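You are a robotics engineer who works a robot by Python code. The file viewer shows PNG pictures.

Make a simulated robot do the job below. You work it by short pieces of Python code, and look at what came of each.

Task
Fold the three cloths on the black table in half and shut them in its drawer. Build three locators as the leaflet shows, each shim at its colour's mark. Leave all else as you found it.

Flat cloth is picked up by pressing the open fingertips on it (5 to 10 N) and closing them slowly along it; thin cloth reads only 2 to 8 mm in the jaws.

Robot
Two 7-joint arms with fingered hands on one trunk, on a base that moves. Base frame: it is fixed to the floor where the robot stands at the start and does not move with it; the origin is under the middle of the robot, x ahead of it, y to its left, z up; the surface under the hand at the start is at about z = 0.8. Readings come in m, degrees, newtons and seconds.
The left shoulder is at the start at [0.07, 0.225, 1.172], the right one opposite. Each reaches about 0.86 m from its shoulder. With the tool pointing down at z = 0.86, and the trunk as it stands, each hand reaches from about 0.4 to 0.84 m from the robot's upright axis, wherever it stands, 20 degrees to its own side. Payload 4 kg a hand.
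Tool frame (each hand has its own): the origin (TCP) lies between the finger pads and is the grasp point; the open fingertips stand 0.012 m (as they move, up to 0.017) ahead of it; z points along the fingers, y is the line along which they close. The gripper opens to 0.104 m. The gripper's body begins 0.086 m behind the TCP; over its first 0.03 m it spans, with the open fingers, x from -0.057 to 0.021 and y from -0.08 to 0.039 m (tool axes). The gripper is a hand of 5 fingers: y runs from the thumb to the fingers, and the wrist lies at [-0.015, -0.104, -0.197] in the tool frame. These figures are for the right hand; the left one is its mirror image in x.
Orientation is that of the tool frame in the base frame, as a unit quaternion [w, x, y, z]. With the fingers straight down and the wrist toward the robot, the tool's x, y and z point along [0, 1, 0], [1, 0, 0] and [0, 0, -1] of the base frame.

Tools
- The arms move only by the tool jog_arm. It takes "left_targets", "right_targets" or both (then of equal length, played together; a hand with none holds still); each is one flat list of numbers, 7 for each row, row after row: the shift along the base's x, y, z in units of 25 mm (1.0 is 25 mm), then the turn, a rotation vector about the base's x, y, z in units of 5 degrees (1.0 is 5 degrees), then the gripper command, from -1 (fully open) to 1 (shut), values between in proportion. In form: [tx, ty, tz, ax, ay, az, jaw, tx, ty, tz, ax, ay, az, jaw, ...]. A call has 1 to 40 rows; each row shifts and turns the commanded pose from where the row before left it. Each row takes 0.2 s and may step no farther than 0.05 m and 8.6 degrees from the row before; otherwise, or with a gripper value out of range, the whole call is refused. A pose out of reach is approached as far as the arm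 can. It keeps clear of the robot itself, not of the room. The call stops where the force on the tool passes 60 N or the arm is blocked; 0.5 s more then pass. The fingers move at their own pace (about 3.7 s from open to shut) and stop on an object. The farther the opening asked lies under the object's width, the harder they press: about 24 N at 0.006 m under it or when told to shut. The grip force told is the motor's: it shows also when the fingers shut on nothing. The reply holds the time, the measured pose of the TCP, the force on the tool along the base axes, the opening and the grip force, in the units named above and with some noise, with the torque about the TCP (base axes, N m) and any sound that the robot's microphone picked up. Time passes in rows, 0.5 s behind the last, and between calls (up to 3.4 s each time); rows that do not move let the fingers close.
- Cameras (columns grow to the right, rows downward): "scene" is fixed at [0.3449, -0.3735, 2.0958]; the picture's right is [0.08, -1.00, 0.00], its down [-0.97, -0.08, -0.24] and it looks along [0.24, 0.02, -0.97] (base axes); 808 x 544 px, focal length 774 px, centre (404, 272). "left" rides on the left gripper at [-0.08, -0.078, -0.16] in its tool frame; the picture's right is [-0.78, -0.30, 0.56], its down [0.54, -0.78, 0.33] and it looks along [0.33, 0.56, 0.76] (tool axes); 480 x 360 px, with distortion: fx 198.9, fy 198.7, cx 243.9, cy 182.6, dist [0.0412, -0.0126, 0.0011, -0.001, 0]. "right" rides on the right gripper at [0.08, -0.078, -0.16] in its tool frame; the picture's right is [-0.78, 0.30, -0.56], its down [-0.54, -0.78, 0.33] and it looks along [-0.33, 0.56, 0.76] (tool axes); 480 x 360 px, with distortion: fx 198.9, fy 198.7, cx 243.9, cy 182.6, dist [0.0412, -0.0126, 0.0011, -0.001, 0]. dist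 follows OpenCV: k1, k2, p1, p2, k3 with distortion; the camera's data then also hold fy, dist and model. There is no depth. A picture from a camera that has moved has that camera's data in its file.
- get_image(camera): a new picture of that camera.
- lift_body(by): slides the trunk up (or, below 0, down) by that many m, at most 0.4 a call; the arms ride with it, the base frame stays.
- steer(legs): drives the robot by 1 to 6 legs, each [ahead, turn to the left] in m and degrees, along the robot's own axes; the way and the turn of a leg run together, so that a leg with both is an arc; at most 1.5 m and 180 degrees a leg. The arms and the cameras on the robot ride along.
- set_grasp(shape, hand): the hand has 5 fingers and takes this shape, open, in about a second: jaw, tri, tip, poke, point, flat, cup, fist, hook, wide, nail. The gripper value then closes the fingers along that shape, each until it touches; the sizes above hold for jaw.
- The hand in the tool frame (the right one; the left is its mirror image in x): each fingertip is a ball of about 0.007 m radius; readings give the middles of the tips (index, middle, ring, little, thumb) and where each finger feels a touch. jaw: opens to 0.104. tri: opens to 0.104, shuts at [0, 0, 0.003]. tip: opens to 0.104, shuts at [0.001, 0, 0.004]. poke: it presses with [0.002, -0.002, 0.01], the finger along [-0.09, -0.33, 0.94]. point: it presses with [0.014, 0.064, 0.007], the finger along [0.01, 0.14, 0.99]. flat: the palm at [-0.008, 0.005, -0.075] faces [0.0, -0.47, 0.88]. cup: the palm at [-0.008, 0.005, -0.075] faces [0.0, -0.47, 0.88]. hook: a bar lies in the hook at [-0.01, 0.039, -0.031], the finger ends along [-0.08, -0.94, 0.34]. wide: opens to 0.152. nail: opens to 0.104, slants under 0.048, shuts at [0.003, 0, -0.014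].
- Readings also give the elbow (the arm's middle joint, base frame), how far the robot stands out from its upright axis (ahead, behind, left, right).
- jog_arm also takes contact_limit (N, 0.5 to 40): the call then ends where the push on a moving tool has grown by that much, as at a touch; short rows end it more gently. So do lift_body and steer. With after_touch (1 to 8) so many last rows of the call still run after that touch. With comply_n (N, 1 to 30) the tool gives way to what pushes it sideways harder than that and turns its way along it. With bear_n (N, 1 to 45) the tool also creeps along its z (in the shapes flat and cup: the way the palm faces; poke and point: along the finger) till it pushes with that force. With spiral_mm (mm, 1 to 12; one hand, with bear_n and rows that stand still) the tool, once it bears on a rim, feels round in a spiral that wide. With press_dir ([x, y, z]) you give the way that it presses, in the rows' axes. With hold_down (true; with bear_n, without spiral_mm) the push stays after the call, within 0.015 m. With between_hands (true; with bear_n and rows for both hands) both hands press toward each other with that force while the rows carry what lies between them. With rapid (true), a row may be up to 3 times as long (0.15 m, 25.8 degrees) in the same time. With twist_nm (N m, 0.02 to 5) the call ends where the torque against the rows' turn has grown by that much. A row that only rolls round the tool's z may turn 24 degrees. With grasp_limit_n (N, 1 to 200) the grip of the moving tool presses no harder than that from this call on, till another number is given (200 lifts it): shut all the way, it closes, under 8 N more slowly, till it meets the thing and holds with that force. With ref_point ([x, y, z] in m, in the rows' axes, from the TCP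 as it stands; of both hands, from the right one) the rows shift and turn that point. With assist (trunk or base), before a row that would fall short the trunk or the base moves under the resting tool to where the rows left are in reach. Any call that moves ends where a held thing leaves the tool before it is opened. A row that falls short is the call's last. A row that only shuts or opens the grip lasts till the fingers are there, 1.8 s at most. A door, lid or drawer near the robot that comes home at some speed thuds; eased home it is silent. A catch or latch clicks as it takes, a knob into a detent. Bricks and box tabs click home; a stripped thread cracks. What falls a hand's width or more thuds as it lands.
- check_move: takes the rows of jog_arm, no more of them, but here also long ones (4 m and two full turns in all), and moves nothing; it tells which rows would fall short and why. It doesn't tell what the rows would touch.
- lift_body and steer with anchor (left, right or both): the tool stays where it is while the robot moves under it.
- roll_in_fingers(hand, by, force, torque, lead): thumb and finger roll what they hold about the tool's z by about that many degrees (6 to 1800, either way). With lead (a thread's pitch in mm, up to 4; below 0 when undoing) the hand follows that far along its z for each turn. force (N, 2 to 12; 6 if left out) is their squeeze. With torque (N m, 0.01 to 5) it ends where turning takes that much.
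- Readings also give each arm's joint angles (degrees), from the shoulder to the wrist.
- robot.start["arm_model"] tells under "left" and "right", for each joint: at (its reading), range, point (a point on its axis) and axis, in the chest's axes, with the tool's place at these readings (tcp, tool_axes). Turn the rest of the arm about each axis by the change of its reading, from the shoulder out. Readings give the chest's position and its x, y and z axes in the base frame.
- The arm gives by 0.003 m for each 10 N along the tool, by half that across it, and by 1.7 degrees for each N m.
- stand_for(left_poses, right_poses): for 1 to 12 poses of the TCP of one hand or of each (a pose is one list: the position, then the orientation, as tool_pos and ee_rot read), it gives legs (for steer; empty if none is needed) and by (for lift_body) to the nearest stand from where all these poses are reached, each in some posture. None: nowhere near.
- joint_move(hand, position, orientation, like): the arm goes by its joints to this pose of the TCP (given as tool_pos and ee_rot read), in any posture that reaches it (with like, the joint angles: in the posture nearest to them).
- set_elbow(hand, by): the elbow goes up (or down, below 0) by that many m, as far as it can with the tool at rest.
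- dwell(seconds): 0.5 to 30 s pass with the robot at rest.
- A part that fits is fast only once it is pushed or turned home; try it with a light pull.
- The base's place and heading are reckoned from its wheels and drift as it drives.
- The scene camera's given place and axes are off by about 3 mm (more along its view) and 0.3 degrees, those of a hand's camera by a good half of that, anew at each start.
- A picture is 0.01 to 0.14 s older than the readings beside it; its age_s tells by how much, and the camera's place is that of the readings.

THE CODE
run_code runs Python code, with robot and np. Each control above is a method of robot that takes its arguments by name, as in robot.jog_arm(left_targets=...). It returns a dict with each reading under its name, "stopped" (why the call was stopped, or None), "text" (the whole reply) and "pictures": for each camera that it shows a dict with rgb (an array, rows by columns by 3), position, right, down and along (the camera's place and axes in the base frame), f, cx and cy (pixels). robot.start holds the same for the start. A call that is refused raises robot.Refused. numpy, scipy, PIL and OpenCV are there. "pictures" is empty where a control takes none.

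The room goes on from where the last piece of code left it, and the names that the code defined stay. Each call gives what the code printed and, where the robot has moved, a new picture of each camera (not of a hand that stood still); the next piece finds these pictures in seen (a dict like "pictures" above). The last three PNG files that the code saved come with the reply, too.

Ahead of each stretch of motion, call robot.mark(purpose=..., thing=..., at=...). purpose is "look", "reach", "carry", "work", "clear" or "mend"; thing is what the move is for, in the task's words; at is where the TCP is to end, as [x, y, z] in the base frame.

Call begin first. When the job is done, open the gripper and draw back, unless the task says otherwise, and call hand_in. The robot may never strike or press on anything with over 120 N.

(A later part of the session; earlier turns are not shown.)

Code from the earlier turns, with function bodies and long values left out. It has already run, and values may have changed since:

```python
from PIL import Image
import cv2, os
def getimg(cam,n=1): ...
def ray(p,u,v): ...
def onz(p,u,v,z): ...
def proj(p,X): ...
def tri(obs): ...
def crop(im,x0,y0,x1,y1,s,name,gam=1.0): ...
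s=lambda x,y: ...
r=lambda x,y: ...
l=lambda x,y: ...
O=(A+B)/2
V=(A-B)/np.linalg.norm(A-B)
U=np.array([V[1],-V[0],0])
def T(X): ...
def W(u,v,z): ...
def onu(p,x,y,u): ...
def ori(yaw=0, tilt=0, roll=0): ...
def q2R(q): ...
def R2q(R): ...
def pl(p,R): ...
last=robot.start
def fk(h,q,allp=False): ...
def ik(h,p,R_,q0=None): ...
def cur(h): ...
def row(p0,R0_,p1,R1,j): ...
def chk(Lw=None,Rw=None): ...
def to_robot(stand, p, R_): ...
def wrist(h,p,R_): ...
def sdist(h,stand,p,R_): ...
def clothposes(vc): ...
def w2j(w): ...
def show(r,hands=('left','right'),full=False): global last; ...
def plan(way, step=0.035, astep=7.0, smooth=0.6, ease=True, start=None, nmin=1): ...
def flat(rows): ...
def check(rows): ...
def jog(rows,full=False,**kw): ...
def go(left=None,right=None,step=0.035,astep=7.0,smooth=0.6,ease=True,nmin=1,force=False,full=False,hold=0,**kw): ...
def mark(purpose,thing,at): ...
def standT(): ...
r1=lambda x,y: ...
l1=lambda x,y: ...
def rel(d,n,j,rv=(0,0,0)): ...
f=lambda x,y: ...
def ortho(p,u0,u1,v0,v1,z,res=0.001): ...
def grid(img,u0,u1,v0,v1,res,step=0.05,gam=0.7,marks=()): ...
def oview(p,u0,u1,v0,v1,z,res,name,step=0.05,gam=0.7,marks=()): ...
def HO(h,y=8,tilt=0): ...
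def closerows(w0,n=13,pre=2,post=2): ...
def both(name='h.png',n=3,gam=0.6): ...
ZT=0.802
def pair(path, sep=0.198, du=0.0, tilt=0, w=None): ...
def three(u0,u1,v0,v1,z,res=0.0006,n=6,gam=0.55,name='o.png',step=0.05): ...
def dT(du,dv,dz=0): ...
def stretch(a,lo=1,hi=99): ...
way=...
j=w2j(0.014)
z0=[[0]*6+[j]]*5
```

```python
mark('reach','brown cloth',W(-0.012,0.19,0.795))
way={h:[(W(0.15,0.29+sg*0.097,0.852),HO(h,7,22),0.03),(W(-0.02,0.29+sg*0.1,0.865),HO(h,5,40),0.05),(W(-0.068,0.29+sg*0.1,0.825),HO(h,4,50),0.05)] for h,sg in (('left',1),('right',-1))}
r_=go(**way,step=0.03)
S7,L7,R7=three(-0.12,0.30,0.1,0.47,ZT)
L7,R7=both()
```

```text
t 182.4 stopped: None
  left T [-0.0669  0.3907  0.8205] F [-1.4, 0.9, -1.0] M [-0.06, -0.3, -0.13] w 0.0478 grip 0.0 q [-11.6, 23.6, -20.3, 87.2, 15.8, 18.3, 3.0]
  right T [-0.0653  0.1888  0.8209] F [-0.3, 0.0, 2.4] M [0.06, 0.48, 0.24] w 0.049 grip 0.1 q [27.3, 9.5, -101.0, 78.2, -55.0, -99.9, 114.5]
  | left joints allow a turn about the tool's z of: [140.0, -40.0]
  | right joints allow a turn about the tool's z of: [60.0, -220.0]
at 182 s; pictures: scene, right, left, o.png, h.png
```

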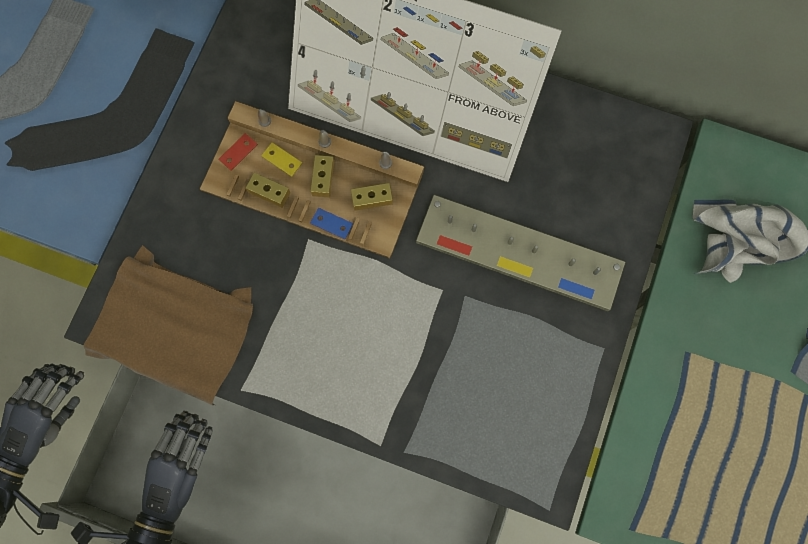

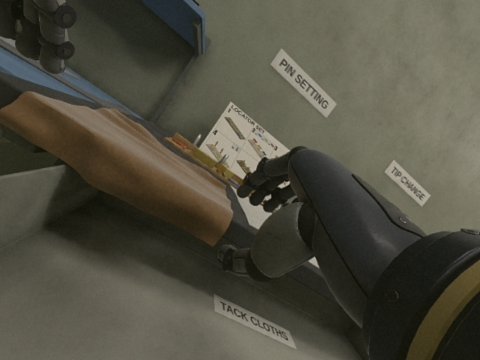

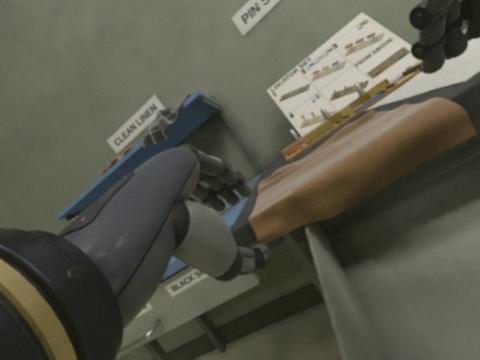

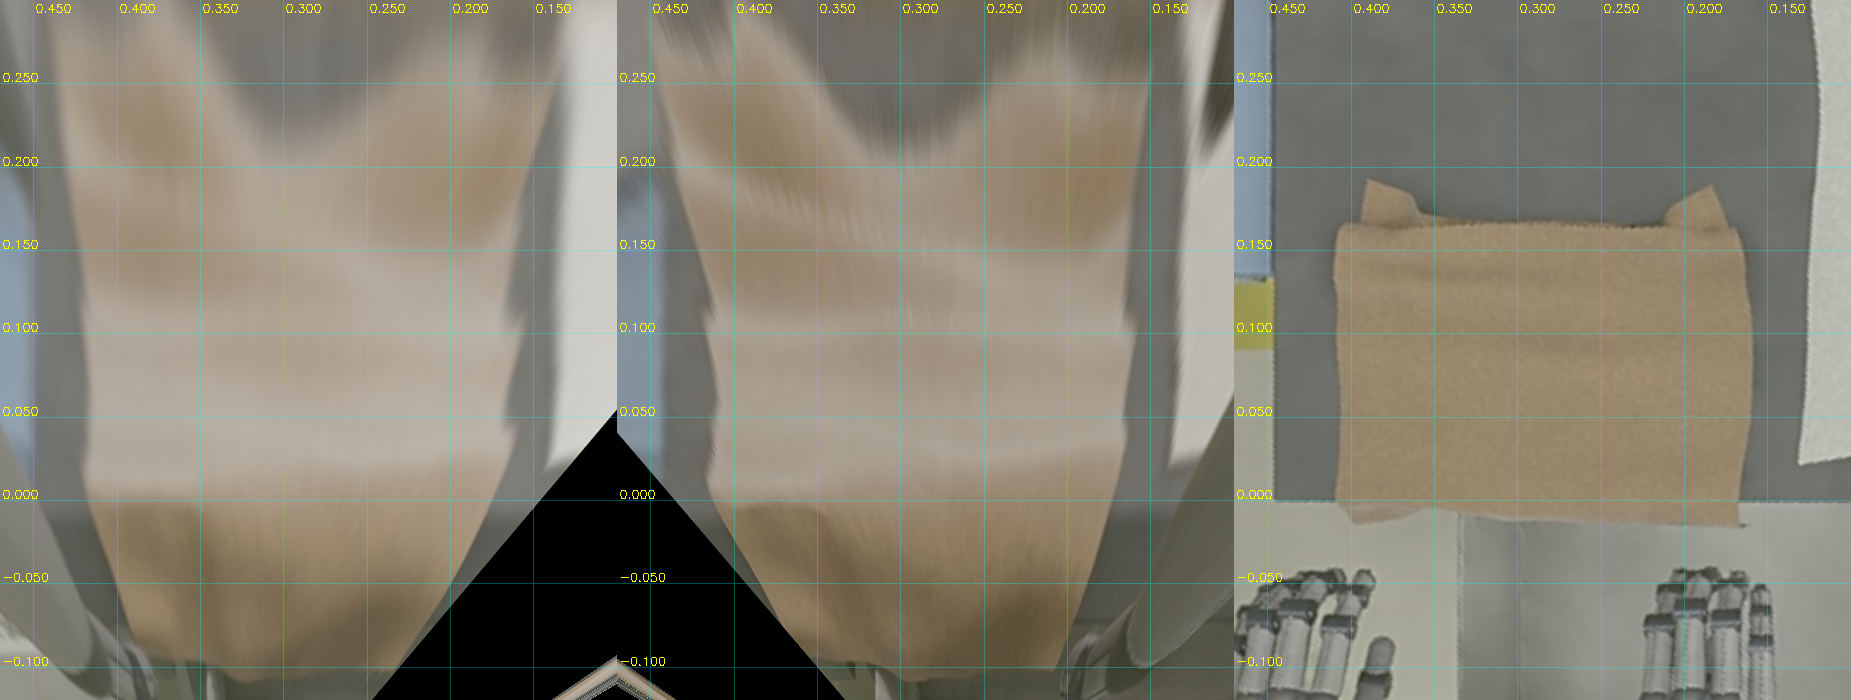

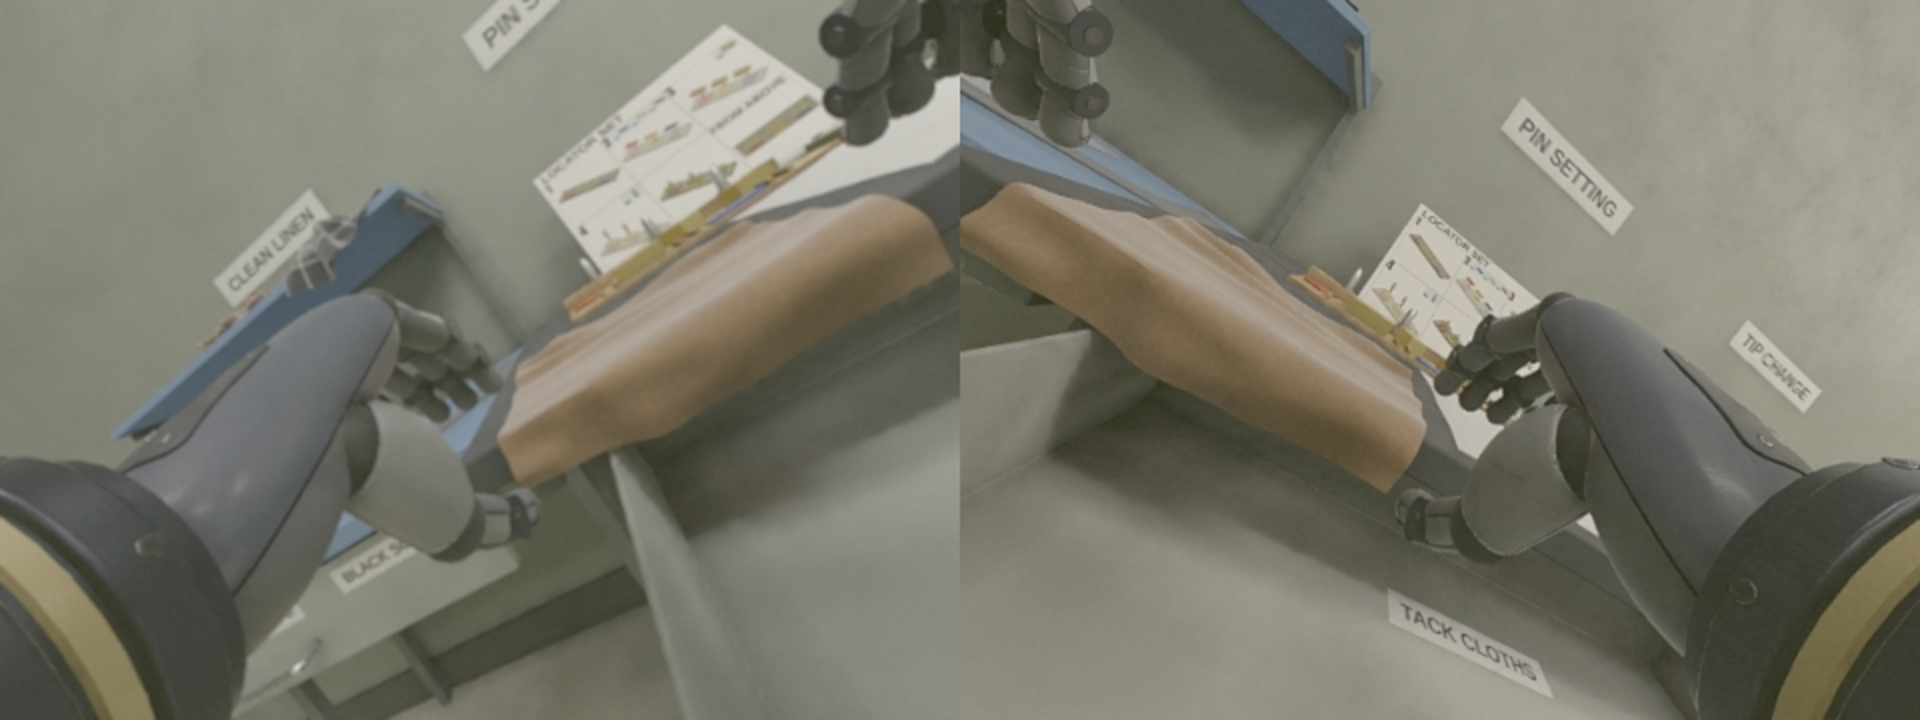

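```python
X,e=tri([(R7,(1387-960)/2,492/2),(L7,953/2,268/2)]); print('R corner',T(X),e)
X,e=tri([(R7,(1387-960)/2,492/2),(S7,214,405)]); print('R corner/scene',T(X),e)
X,e=tri([(L7,520/2,485/2),(S7,85,354)]); print('L corner/scene',T(X),e)
for u in (-0.015,-0.01,-0.005,0.003):
    print(u,'L',onu(L7,520/2,485/2,u),onu(L7,560/2,477/2,u),onu(L7,605/2,452/2,u),'R',onu(R7,(1387-960)/2,492/2,u),onu(R7,(1340-960)/2,466/2,u))
print('edge top',onu(R7,(1450-960)/2,446/2,0.003),onu(L7,480/2,447/2,0.003),'edge bottom',onu(R7,(1380-960)/2,495/2,0.003),onu(L7,478/2,492/2,0.003))
def oviewu(p,v0,v1,z0,z1,u,res=0.0004):
    vs=np.arange(v1,v0,-res); zs=np.arange(z1,z0,-res); ZZ,VV=np.meshgrid(zs,vs,indexing='ij')
    X=O+u*U+VV.reshape(-1,1)*V+ZZ.reshape(-1,1)*np.array([0,0,1.0]); px=proj(p,X).reshape(len(zs),len(vs),2).astype(np.float32)
    img=cv2.remap(np.asarray(p['rgb'],dtype=np.float32),px[...,0]-.5,px[...,1]-.5,cv2.INTER_CUBIC)
    return grid(img,z0,z1,v0,v1,res,0.025,0.55)
Image.fromarray(np.vstack([oviewu(p,0.1,0.48,0.72,0.86,-0.008) for p in (L7,R7)])).save('o.png')
crop(S7['rgb'],60,320,260,420,7,'s.png',0.6)
```

```text
R corner [-0.0048  0.1731  0.7597] [0.0006043795970879873, 0.0006043795970879115]
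R corner/scene [-0.0155  0.1748  0.7642] [0.0020607852771560675, 0.0020607852771561074]
L corner/scene [-0.0142  0.415   0.7735] [0.002134478899972084, 0.0021344788999720886]
-0.015 L [-0.015   0.4168  0.7745] [-0.015   0.3923  0.7664] [-0.015   0.3606  0.7663] R [-0.015   0.1768  0.7648] [-0.015   0.2102  0.7645]
-0.01 L [-0.01    0.4188  0.7725] [-0.01    0.3938  0.7642] [-0.01    0.3614  0.7641] R [-0.01    0.175   0.7626] [-0.01    0.2091  0.7623]
-0.005 L [-0.005   0.4208  0.7706] [-0.005   0.3953  0.762 ] [-0.005   0.3622  0.762 ] R [-0.005   0.1732  0.7604] [-0.005   0.208   0.7602]
0.003 L [0.003  0.424  0.7674] [0.003  0.3977 0.7586] [0.003  0.3635 0.7585] R [0.003  0.1703 0.7569] [0.003  0.2063 0.7567]
edge top [0.003  0.1536 0.8055] [0.003  0.4313 0.8043] edge bottom [0.003  0.173  0.7528] [0.003  0.4525 0.778 ]
at 182 s; pictures: o.png, s.png
```

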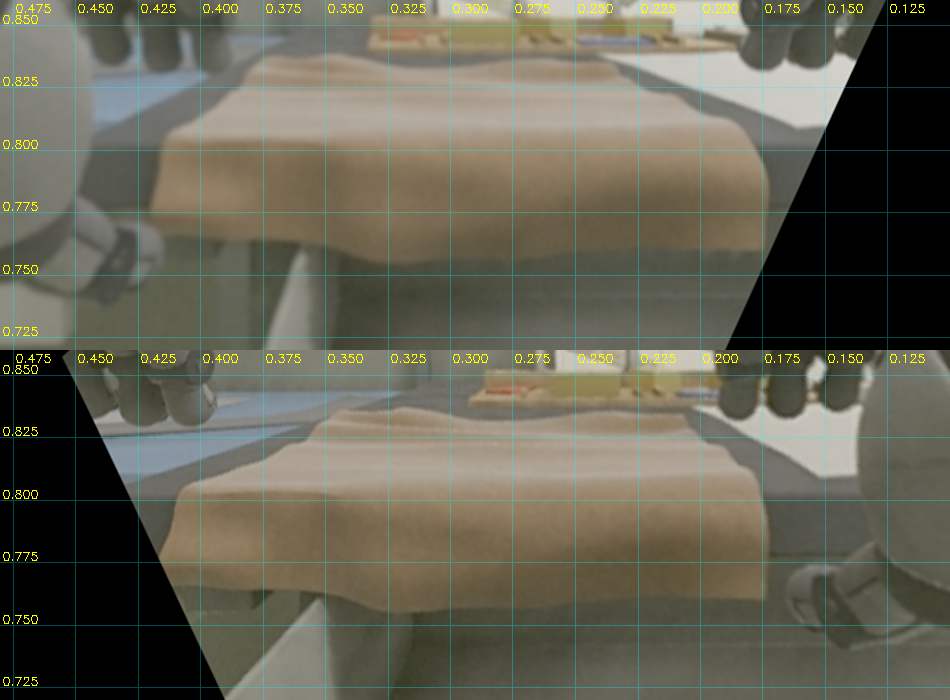

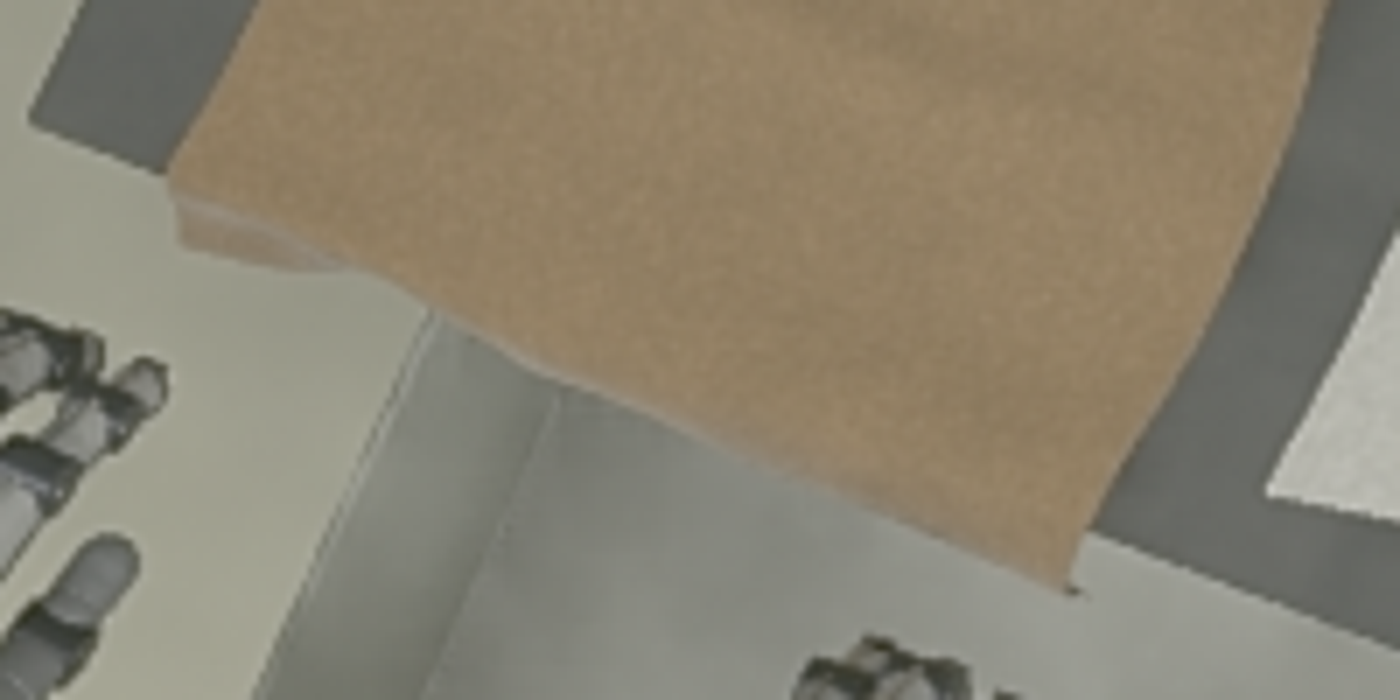

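```python
def bythumb(h,u,v,z,w,R_): return (W(u,v,z)-R_.apply([0,-(w/2+0.007),0.003]),R_,w)
def scoop_rows(vL,vR,thumb,step=0.007,yw=6,tilt=50):
    way={h:[bythumb(h,u,v,z,w,HO(h,yw,tilt)) for u,z,w in thumb] for h,v in (('left',vL),('right',vR))}
    return way
mark('reach','brown cloth',W(-0.018,0.198,0.798))
r_=go(**scoop_rows(0.397,0.196,[(-0.075,0.755,0.094),(-0.04,0.741,0.094),(0.006,0.741,0.094)]),step=0.016,smooth=0.5)
_=both()
```

```text
t 184.7 stopped: None
  left T [0.0381 0.3942 0.7847] F [-1.3, 0.4, -0.9] M [-0.17, -0.09, -0.17] w 0.0966 grip 0.1 q [10.4, 18.0, -30.4, 59.5, 13.4, 25.4, 8.7]
  right T [0.039  0.199  0.7833] F [-2.3, 1.0, 2.8] M [-0.24, 0.61, -0.05] w 0.0955 grip 0.0 q [32.8, 6.2, -98.3, 57.8, -51.8, -82.5, 126.0]
  | left joints allow a turn about the tool's z of: [270.0, -40.0]
  | right joints allow a turn about the tool's z of: [40.0, -130.0]
at 185 s; pictures: scene, right, left, h.png
```

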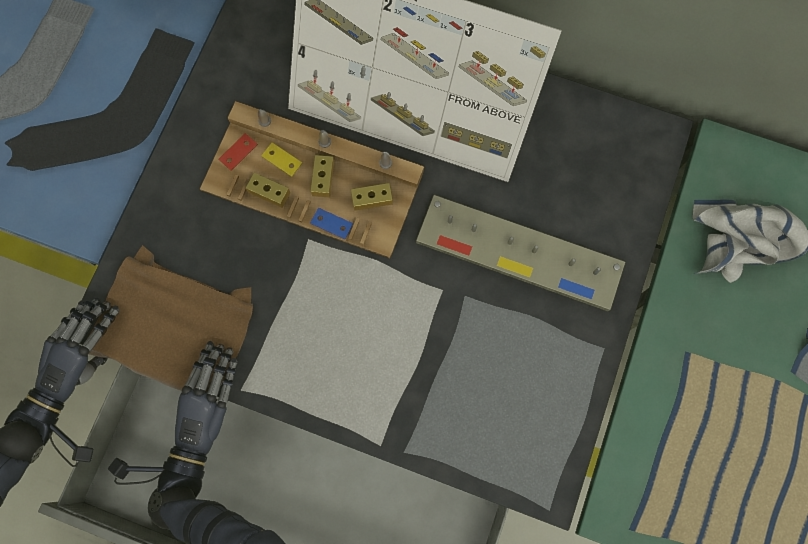

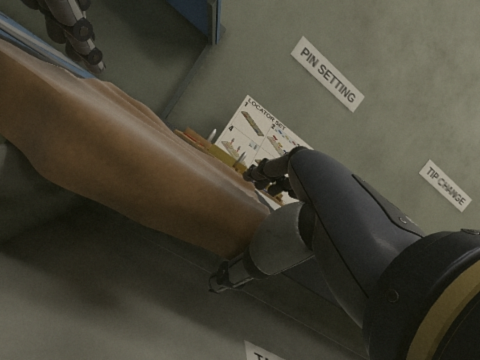

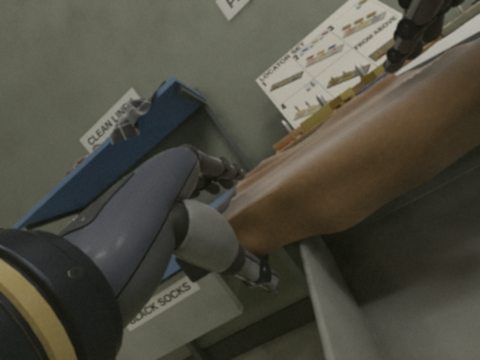

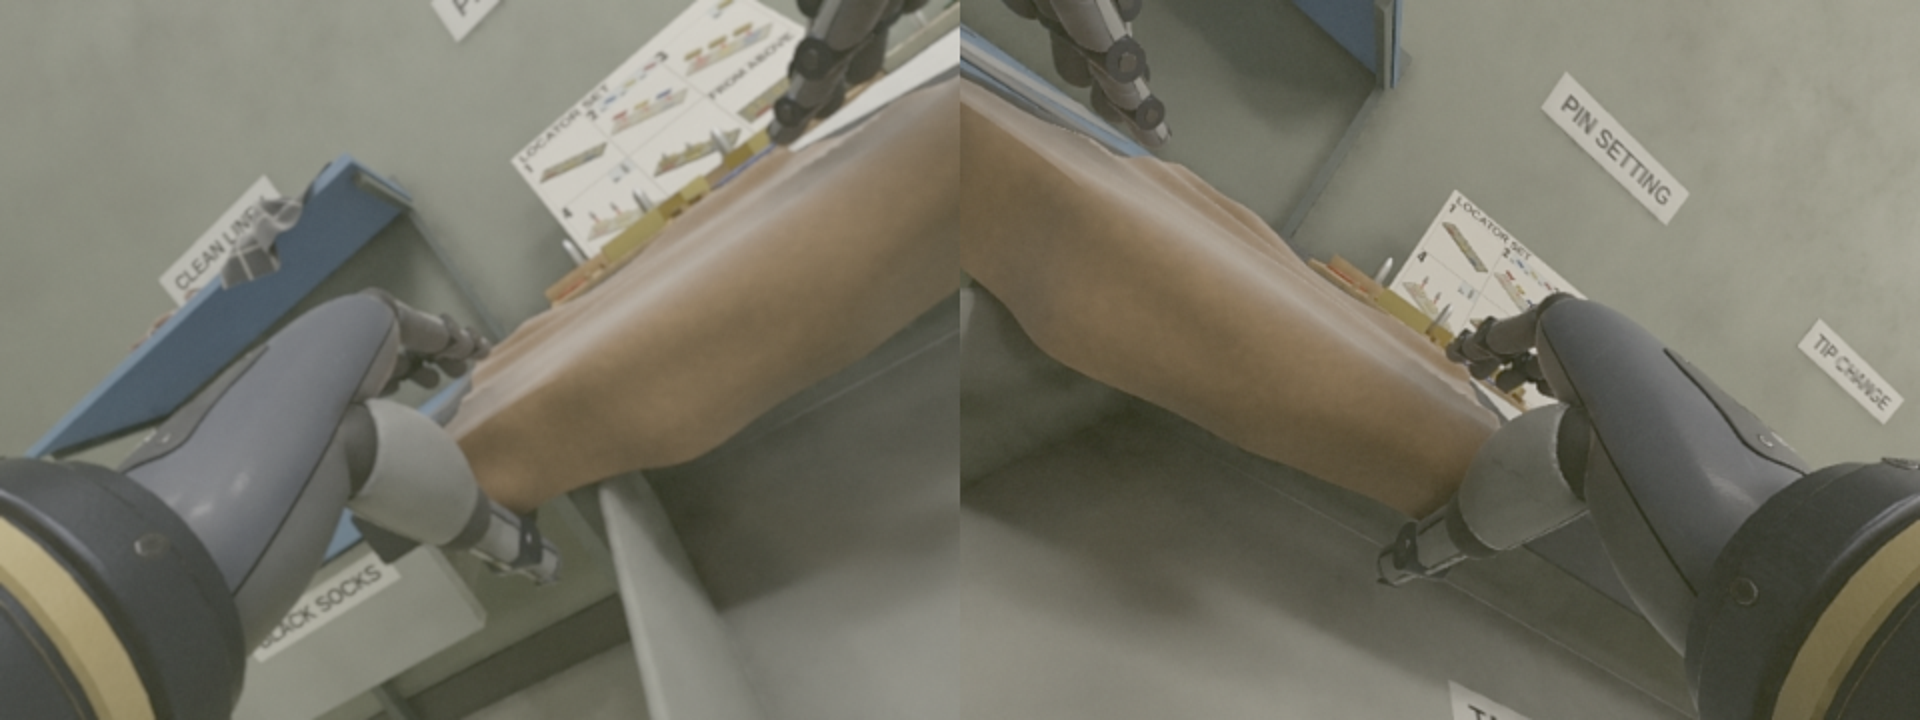

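```python
way=scoop_rows(0.397,0.196,[(0.004,0.755,0.07),(-0.006,0.770,0.045),(-0.017,0.781,0.028),(-0.024,0.79,0.01),(-0.023,0.793,0.0)])
r_=go(**way,step=0.003,smooth=0.6,ease=False,hold=2)
print(last['left_fingertips'],last['right_fingertips'])
_=both()
```

```text
t 189.9 stopped: None
  left T [-0.0204  0.3965  0.8007] F [-1.1, -0.3, -2.0] M [-0.16, -0.39, -0.15] w 0.0 grip 18.1 q [-0.6, 23.4, -26.7, 74.3, 14.5, 22.8, 7.6]
  right T [-0.0211  0.1963  0.8007] F [0.1, 0.6, 1.1] M [-0.05, 0.39, -0.11] w 0.0 grip 7.4 q [29.8, 8.9, -100.1, 70.1, -53.5, -91.3, 120.1]
  | left_mean force: [-1.18, -0.35, -2.09]
  | right_mean force: [-0.07, 0.63, 1.24]
  | left joints allow a turn about the tool's z of: [260.0, -50.0]
  | right joints allow a turn about the tool's z of: [50.0, -230.0]
[[-0.0072, 0.0031, 0.0041], [0.0113, 0.0017, 0.0052], [0.0266, 0.0005, 0.0013], [0.0434, 0.002, -0.0126], [0.0015, -0.009, 0.0052]] [[0.0068, 0.0051, 0.005], [-0.0111, 0.0023, 0.0051], [-0.0277, 0.0007, 0.0005], [-0.042, 0.002, -0.0122], [0.0, -0.0082, 0.0041]]
at 190 s; pictures: scene, right, left, h.png
```

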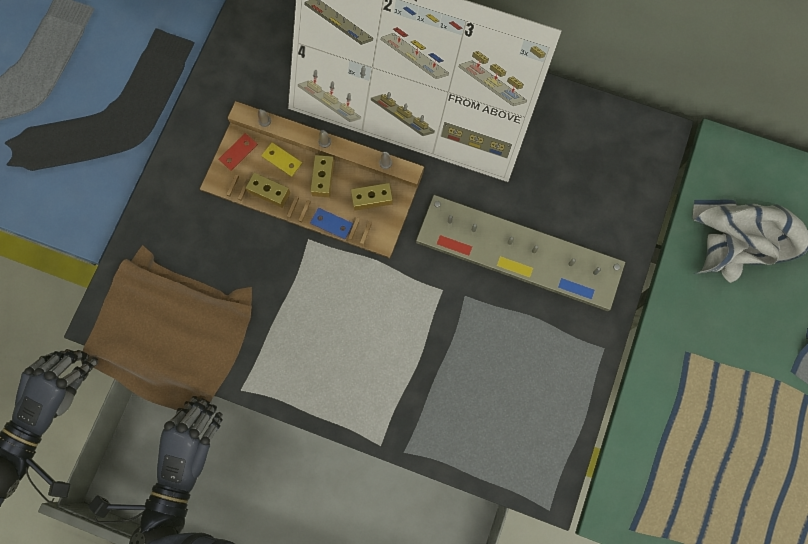

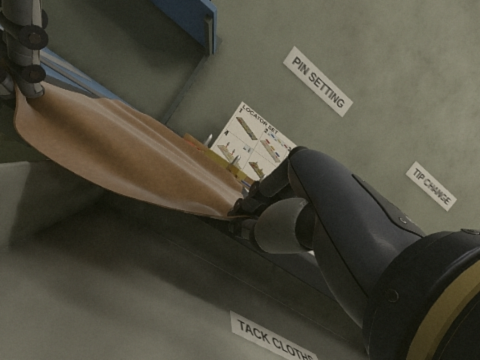

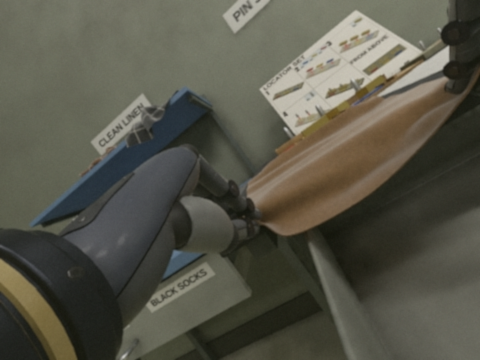

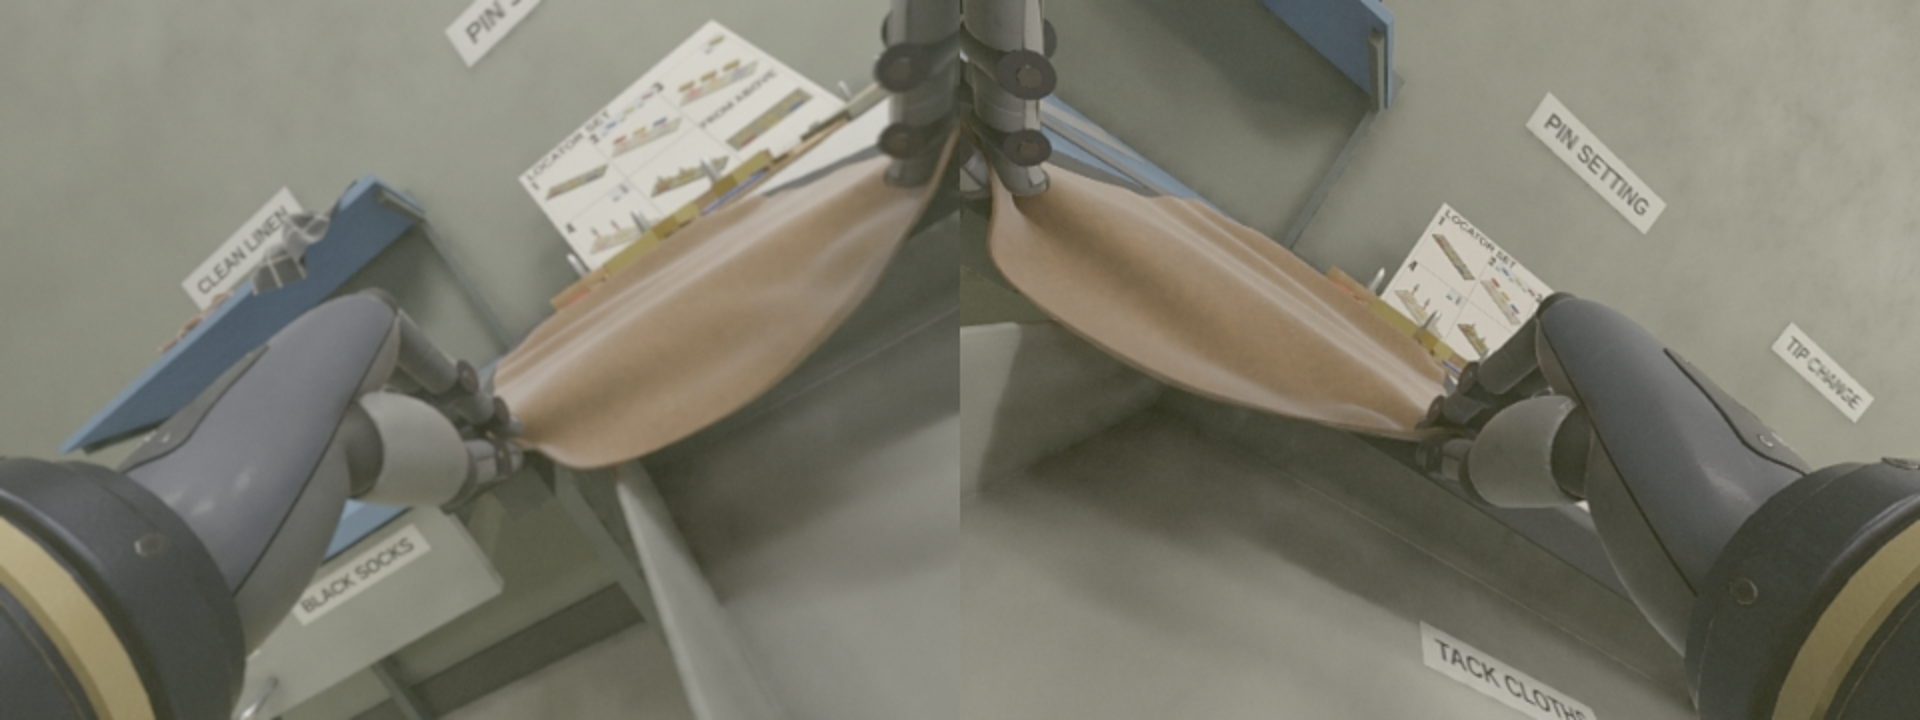

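```python
def pair2(path,sep=0.2):
    # path: (u, v centre, z, tilt, inward yaw)
    return {h:[(W(p[0],p[1]+sg*sep/2,p[2]),HO(h,p[4],p[3])) for p in path] for h,sg in (('left',1),('right',-1))}
mark('carry','brown cloth',W(-0.06,0.075,0.94))
r_=jog({h:[[0]*6+[1.0]] for h in ('left','right')})
way=pair2([(-0.015,0.296,0.86,40,6),(0.02,0.29,1.0,22,7),(0.01,0.275,1.08,15,7),(-0.055,0.22,1.07,12,8),(-0.062,0.178,1.0,6,8),(-0.06,0.175,0.945,0,8)],sep=0.2)
r_=go(**way,step=0.026,smooth=0.9,hold=2)
L7,R7=both()
```

```text
t 190.7 stopped: None
  left T [-0.0203  0.3965  0.8007] F [-1.2, -0.5, -2.1] M [-0.14, -0.42, -0.12] w 0.0 grip 23.9 q [-0.6, 23.4, -26.7, 74.3, 14.5, 22.8, 7.6]
  right T [-0.021   0.1964  0.8008] F [0.0, 0.7, 1.1] M [-0.05, 0.38, -0.1] w 0.0 grip 24.2 q [29.8, 8.9, -100.1, 70.2, -53.5, -91.3, 120.0]
  | left_mean force: [-1.12, -0.48, -2.11]
  | right_mean force: [0.02, 0.79, 1.09]
  | left joints allow a turn about the tool's z of: [260.0, -50.0]
  | right joints allow a turn about the tool's z of: [50.0, -230.0]
t 195.6 stopped: None
  left T [-0.0601  0.275   0.945 ] F [-0.5, -0.7, 0.4] M [0.18, -0.15, 0.05] w 0.0 grip 24.2 q [20.3, 21.7, -39.3, 117.9, 16.7, -83.3, 24.4]
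  right T [-0.0604  0.0746  0.9447] F [-0.6, 0.9, 0.5] M [-0.24, 0.15, 0.1] w 0.0 grip 23.9 q [35.4, 39.6, -67.4, 130.0, 11.6, -97.0, 78.6]
  | left_mean force: [-0.54, -0.44, 0.28]
  | right_mean force: [-0.63, 0.98, 0.79]
  | left joints allow a turn about the tool's z of: [220.0, -70.0]
  | right joints allow a turn about the tool's z of: [20.0, -260.0]
at 196 s; pictures: scene, right, left, h.png
```

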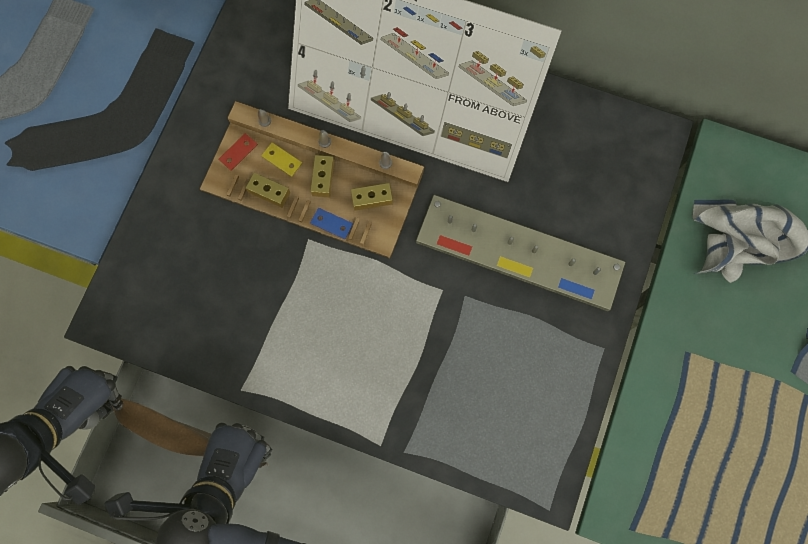

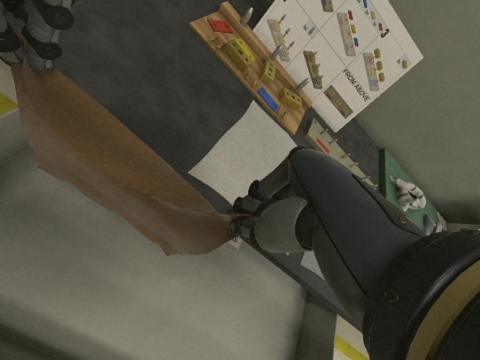

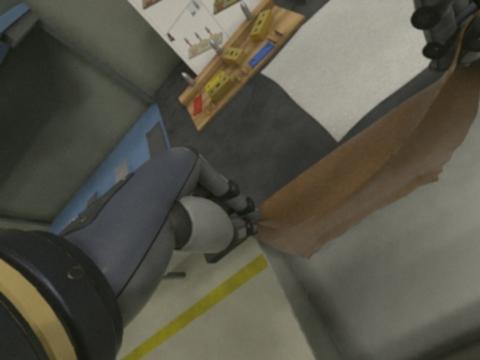

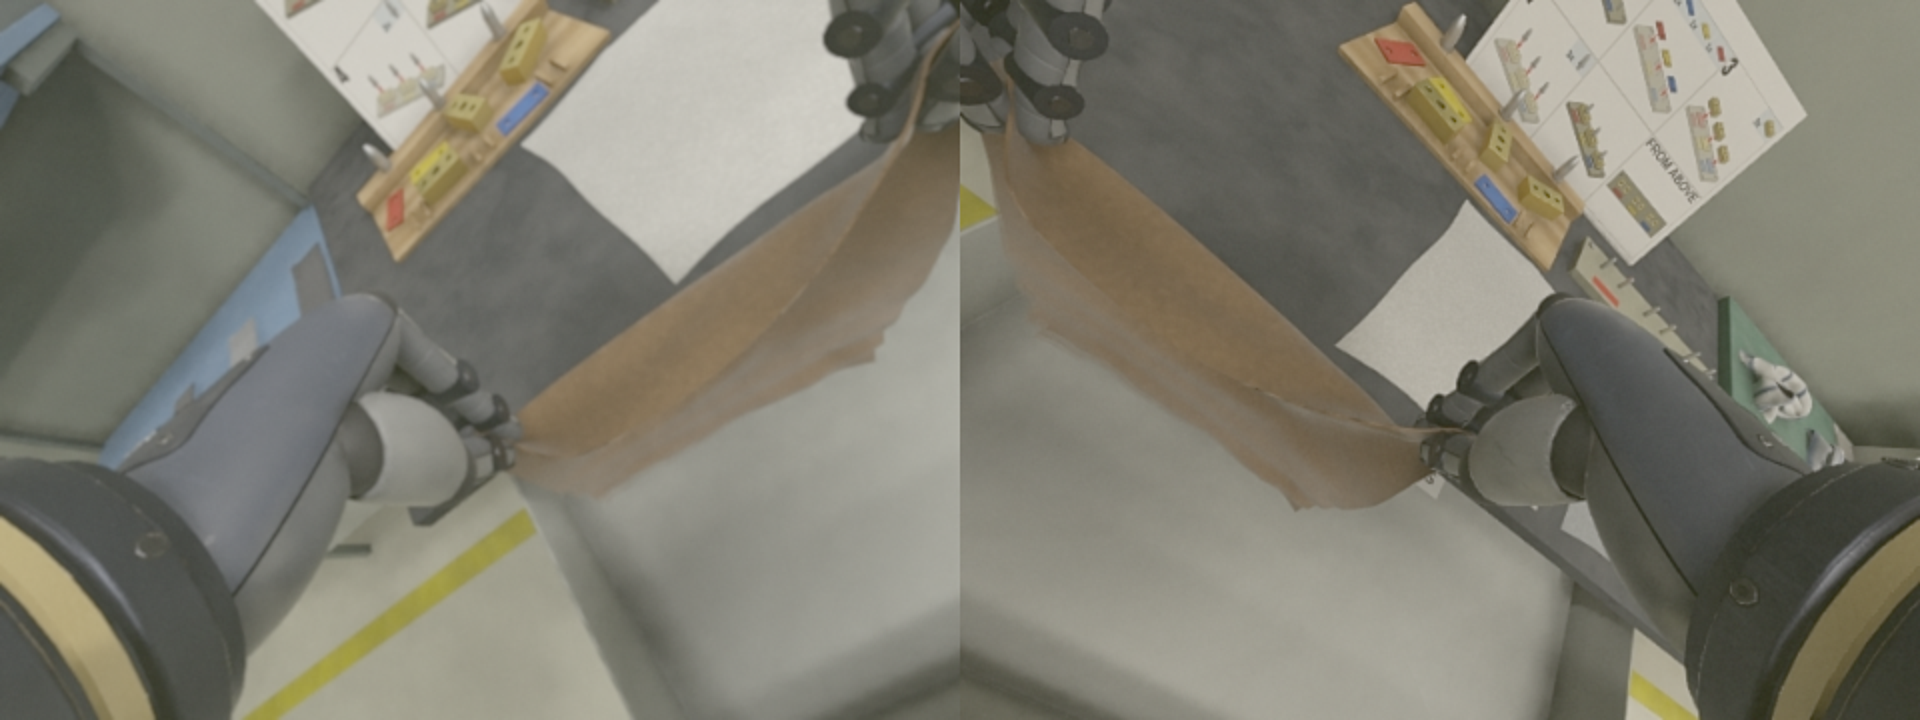

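```python
print(T(cur('left')[0]),T(cur('right')[0]))
p=getimg('scene',3)
oview(p,-0.36,0.36,-0.45,0.45,0.70,0.001,'a.png')
both()
```

```text
[-0.0601  0.275   0.945 ] [-0.0604  0.0746  0.9447]
at 198 s; pictures: a.png, h.png
```

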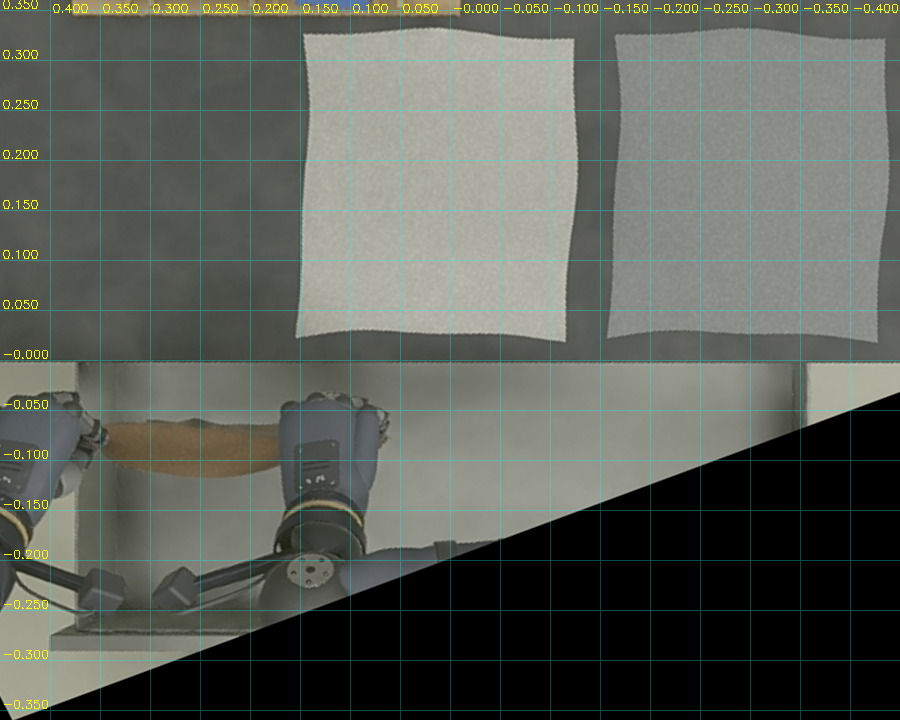

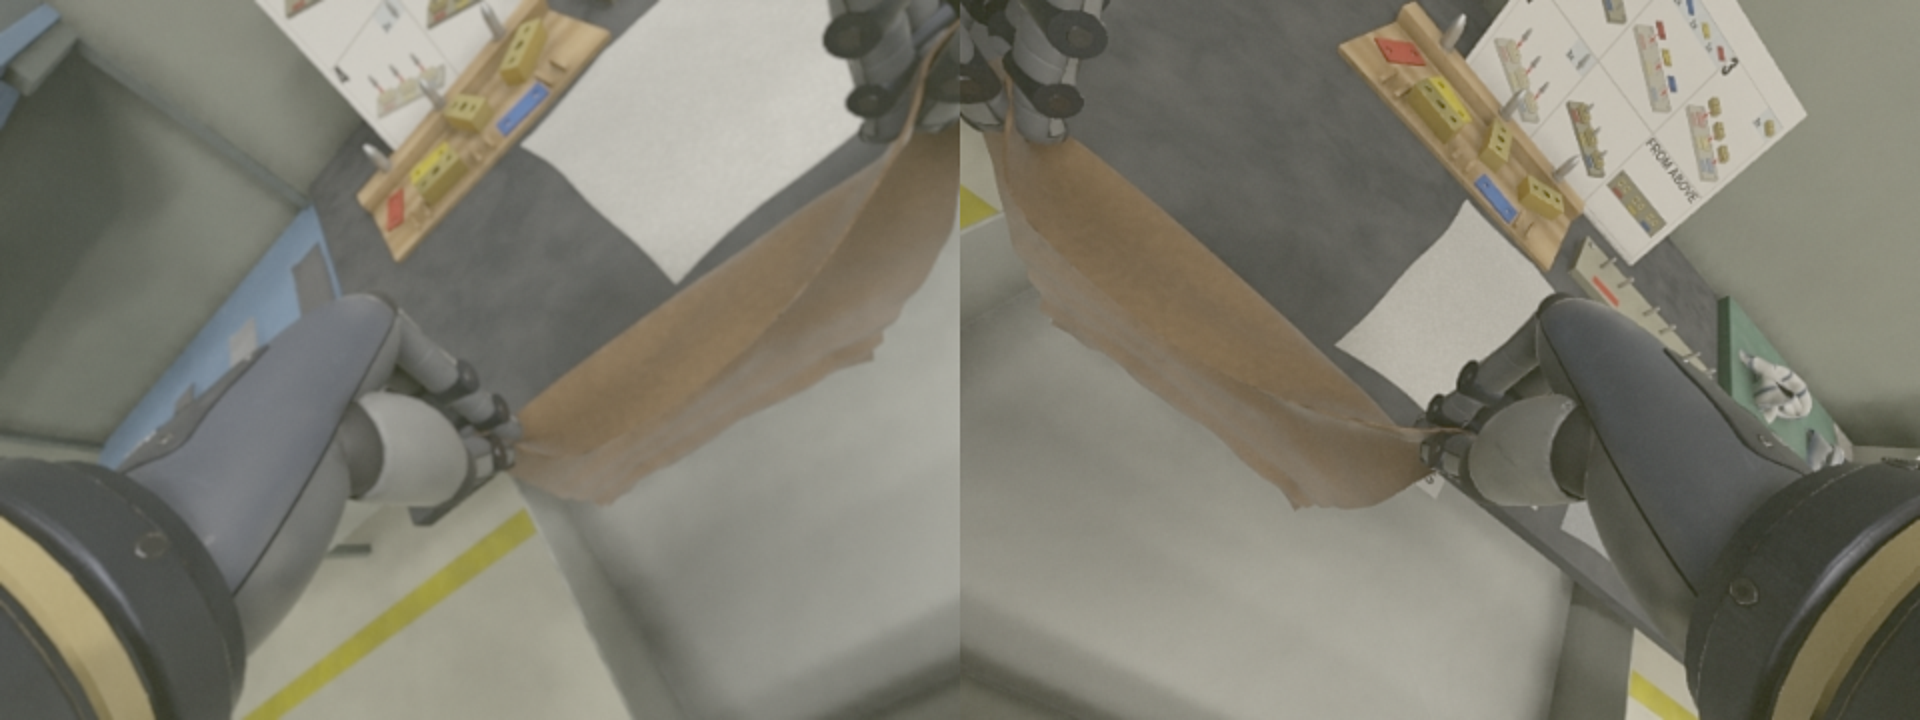

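```python
mark('work','brown cloth',W(-0.2,0.175,0.80))
r=go(**pair([(-0.07,0.175,0.92),(-0.115,0.175,0.885),(-0.16,0.175,0.848),(-0.2,0.175,0.80)],sep=0.2),step=0.012)
S,L,R_=three(-0.30,0.02,0.0,0.36,0.658)
both()
```

```text
t 201.8 stopped: None
  left T [-0.1998  0.275   0.8   ] F [-0.8, -0.6, -0.6] M [0.23, -0.3, 0.12] w 0.0 grip 24.5 q [-8.7, 32.4, -42.5, 119.0, -1.4, -57.0, 31.3]
  right T [-0.1999  0.0754  0.8001] F [-0.4, 1.1, -0.3] M [0.13, -0.05, 0.01] w 0.0 grip 24.3 q [15.4, 35.0, -85.7, 120.8, -19.0, -89.1, 93.9]
  | left joints allow a turn about the tool's z of: [270.0, -70.0]
  | right joints allow a turn about the tool's z of: [80.0, -110.0]
at 202 s; pictures: scene, right, left, o.png, h.png
```

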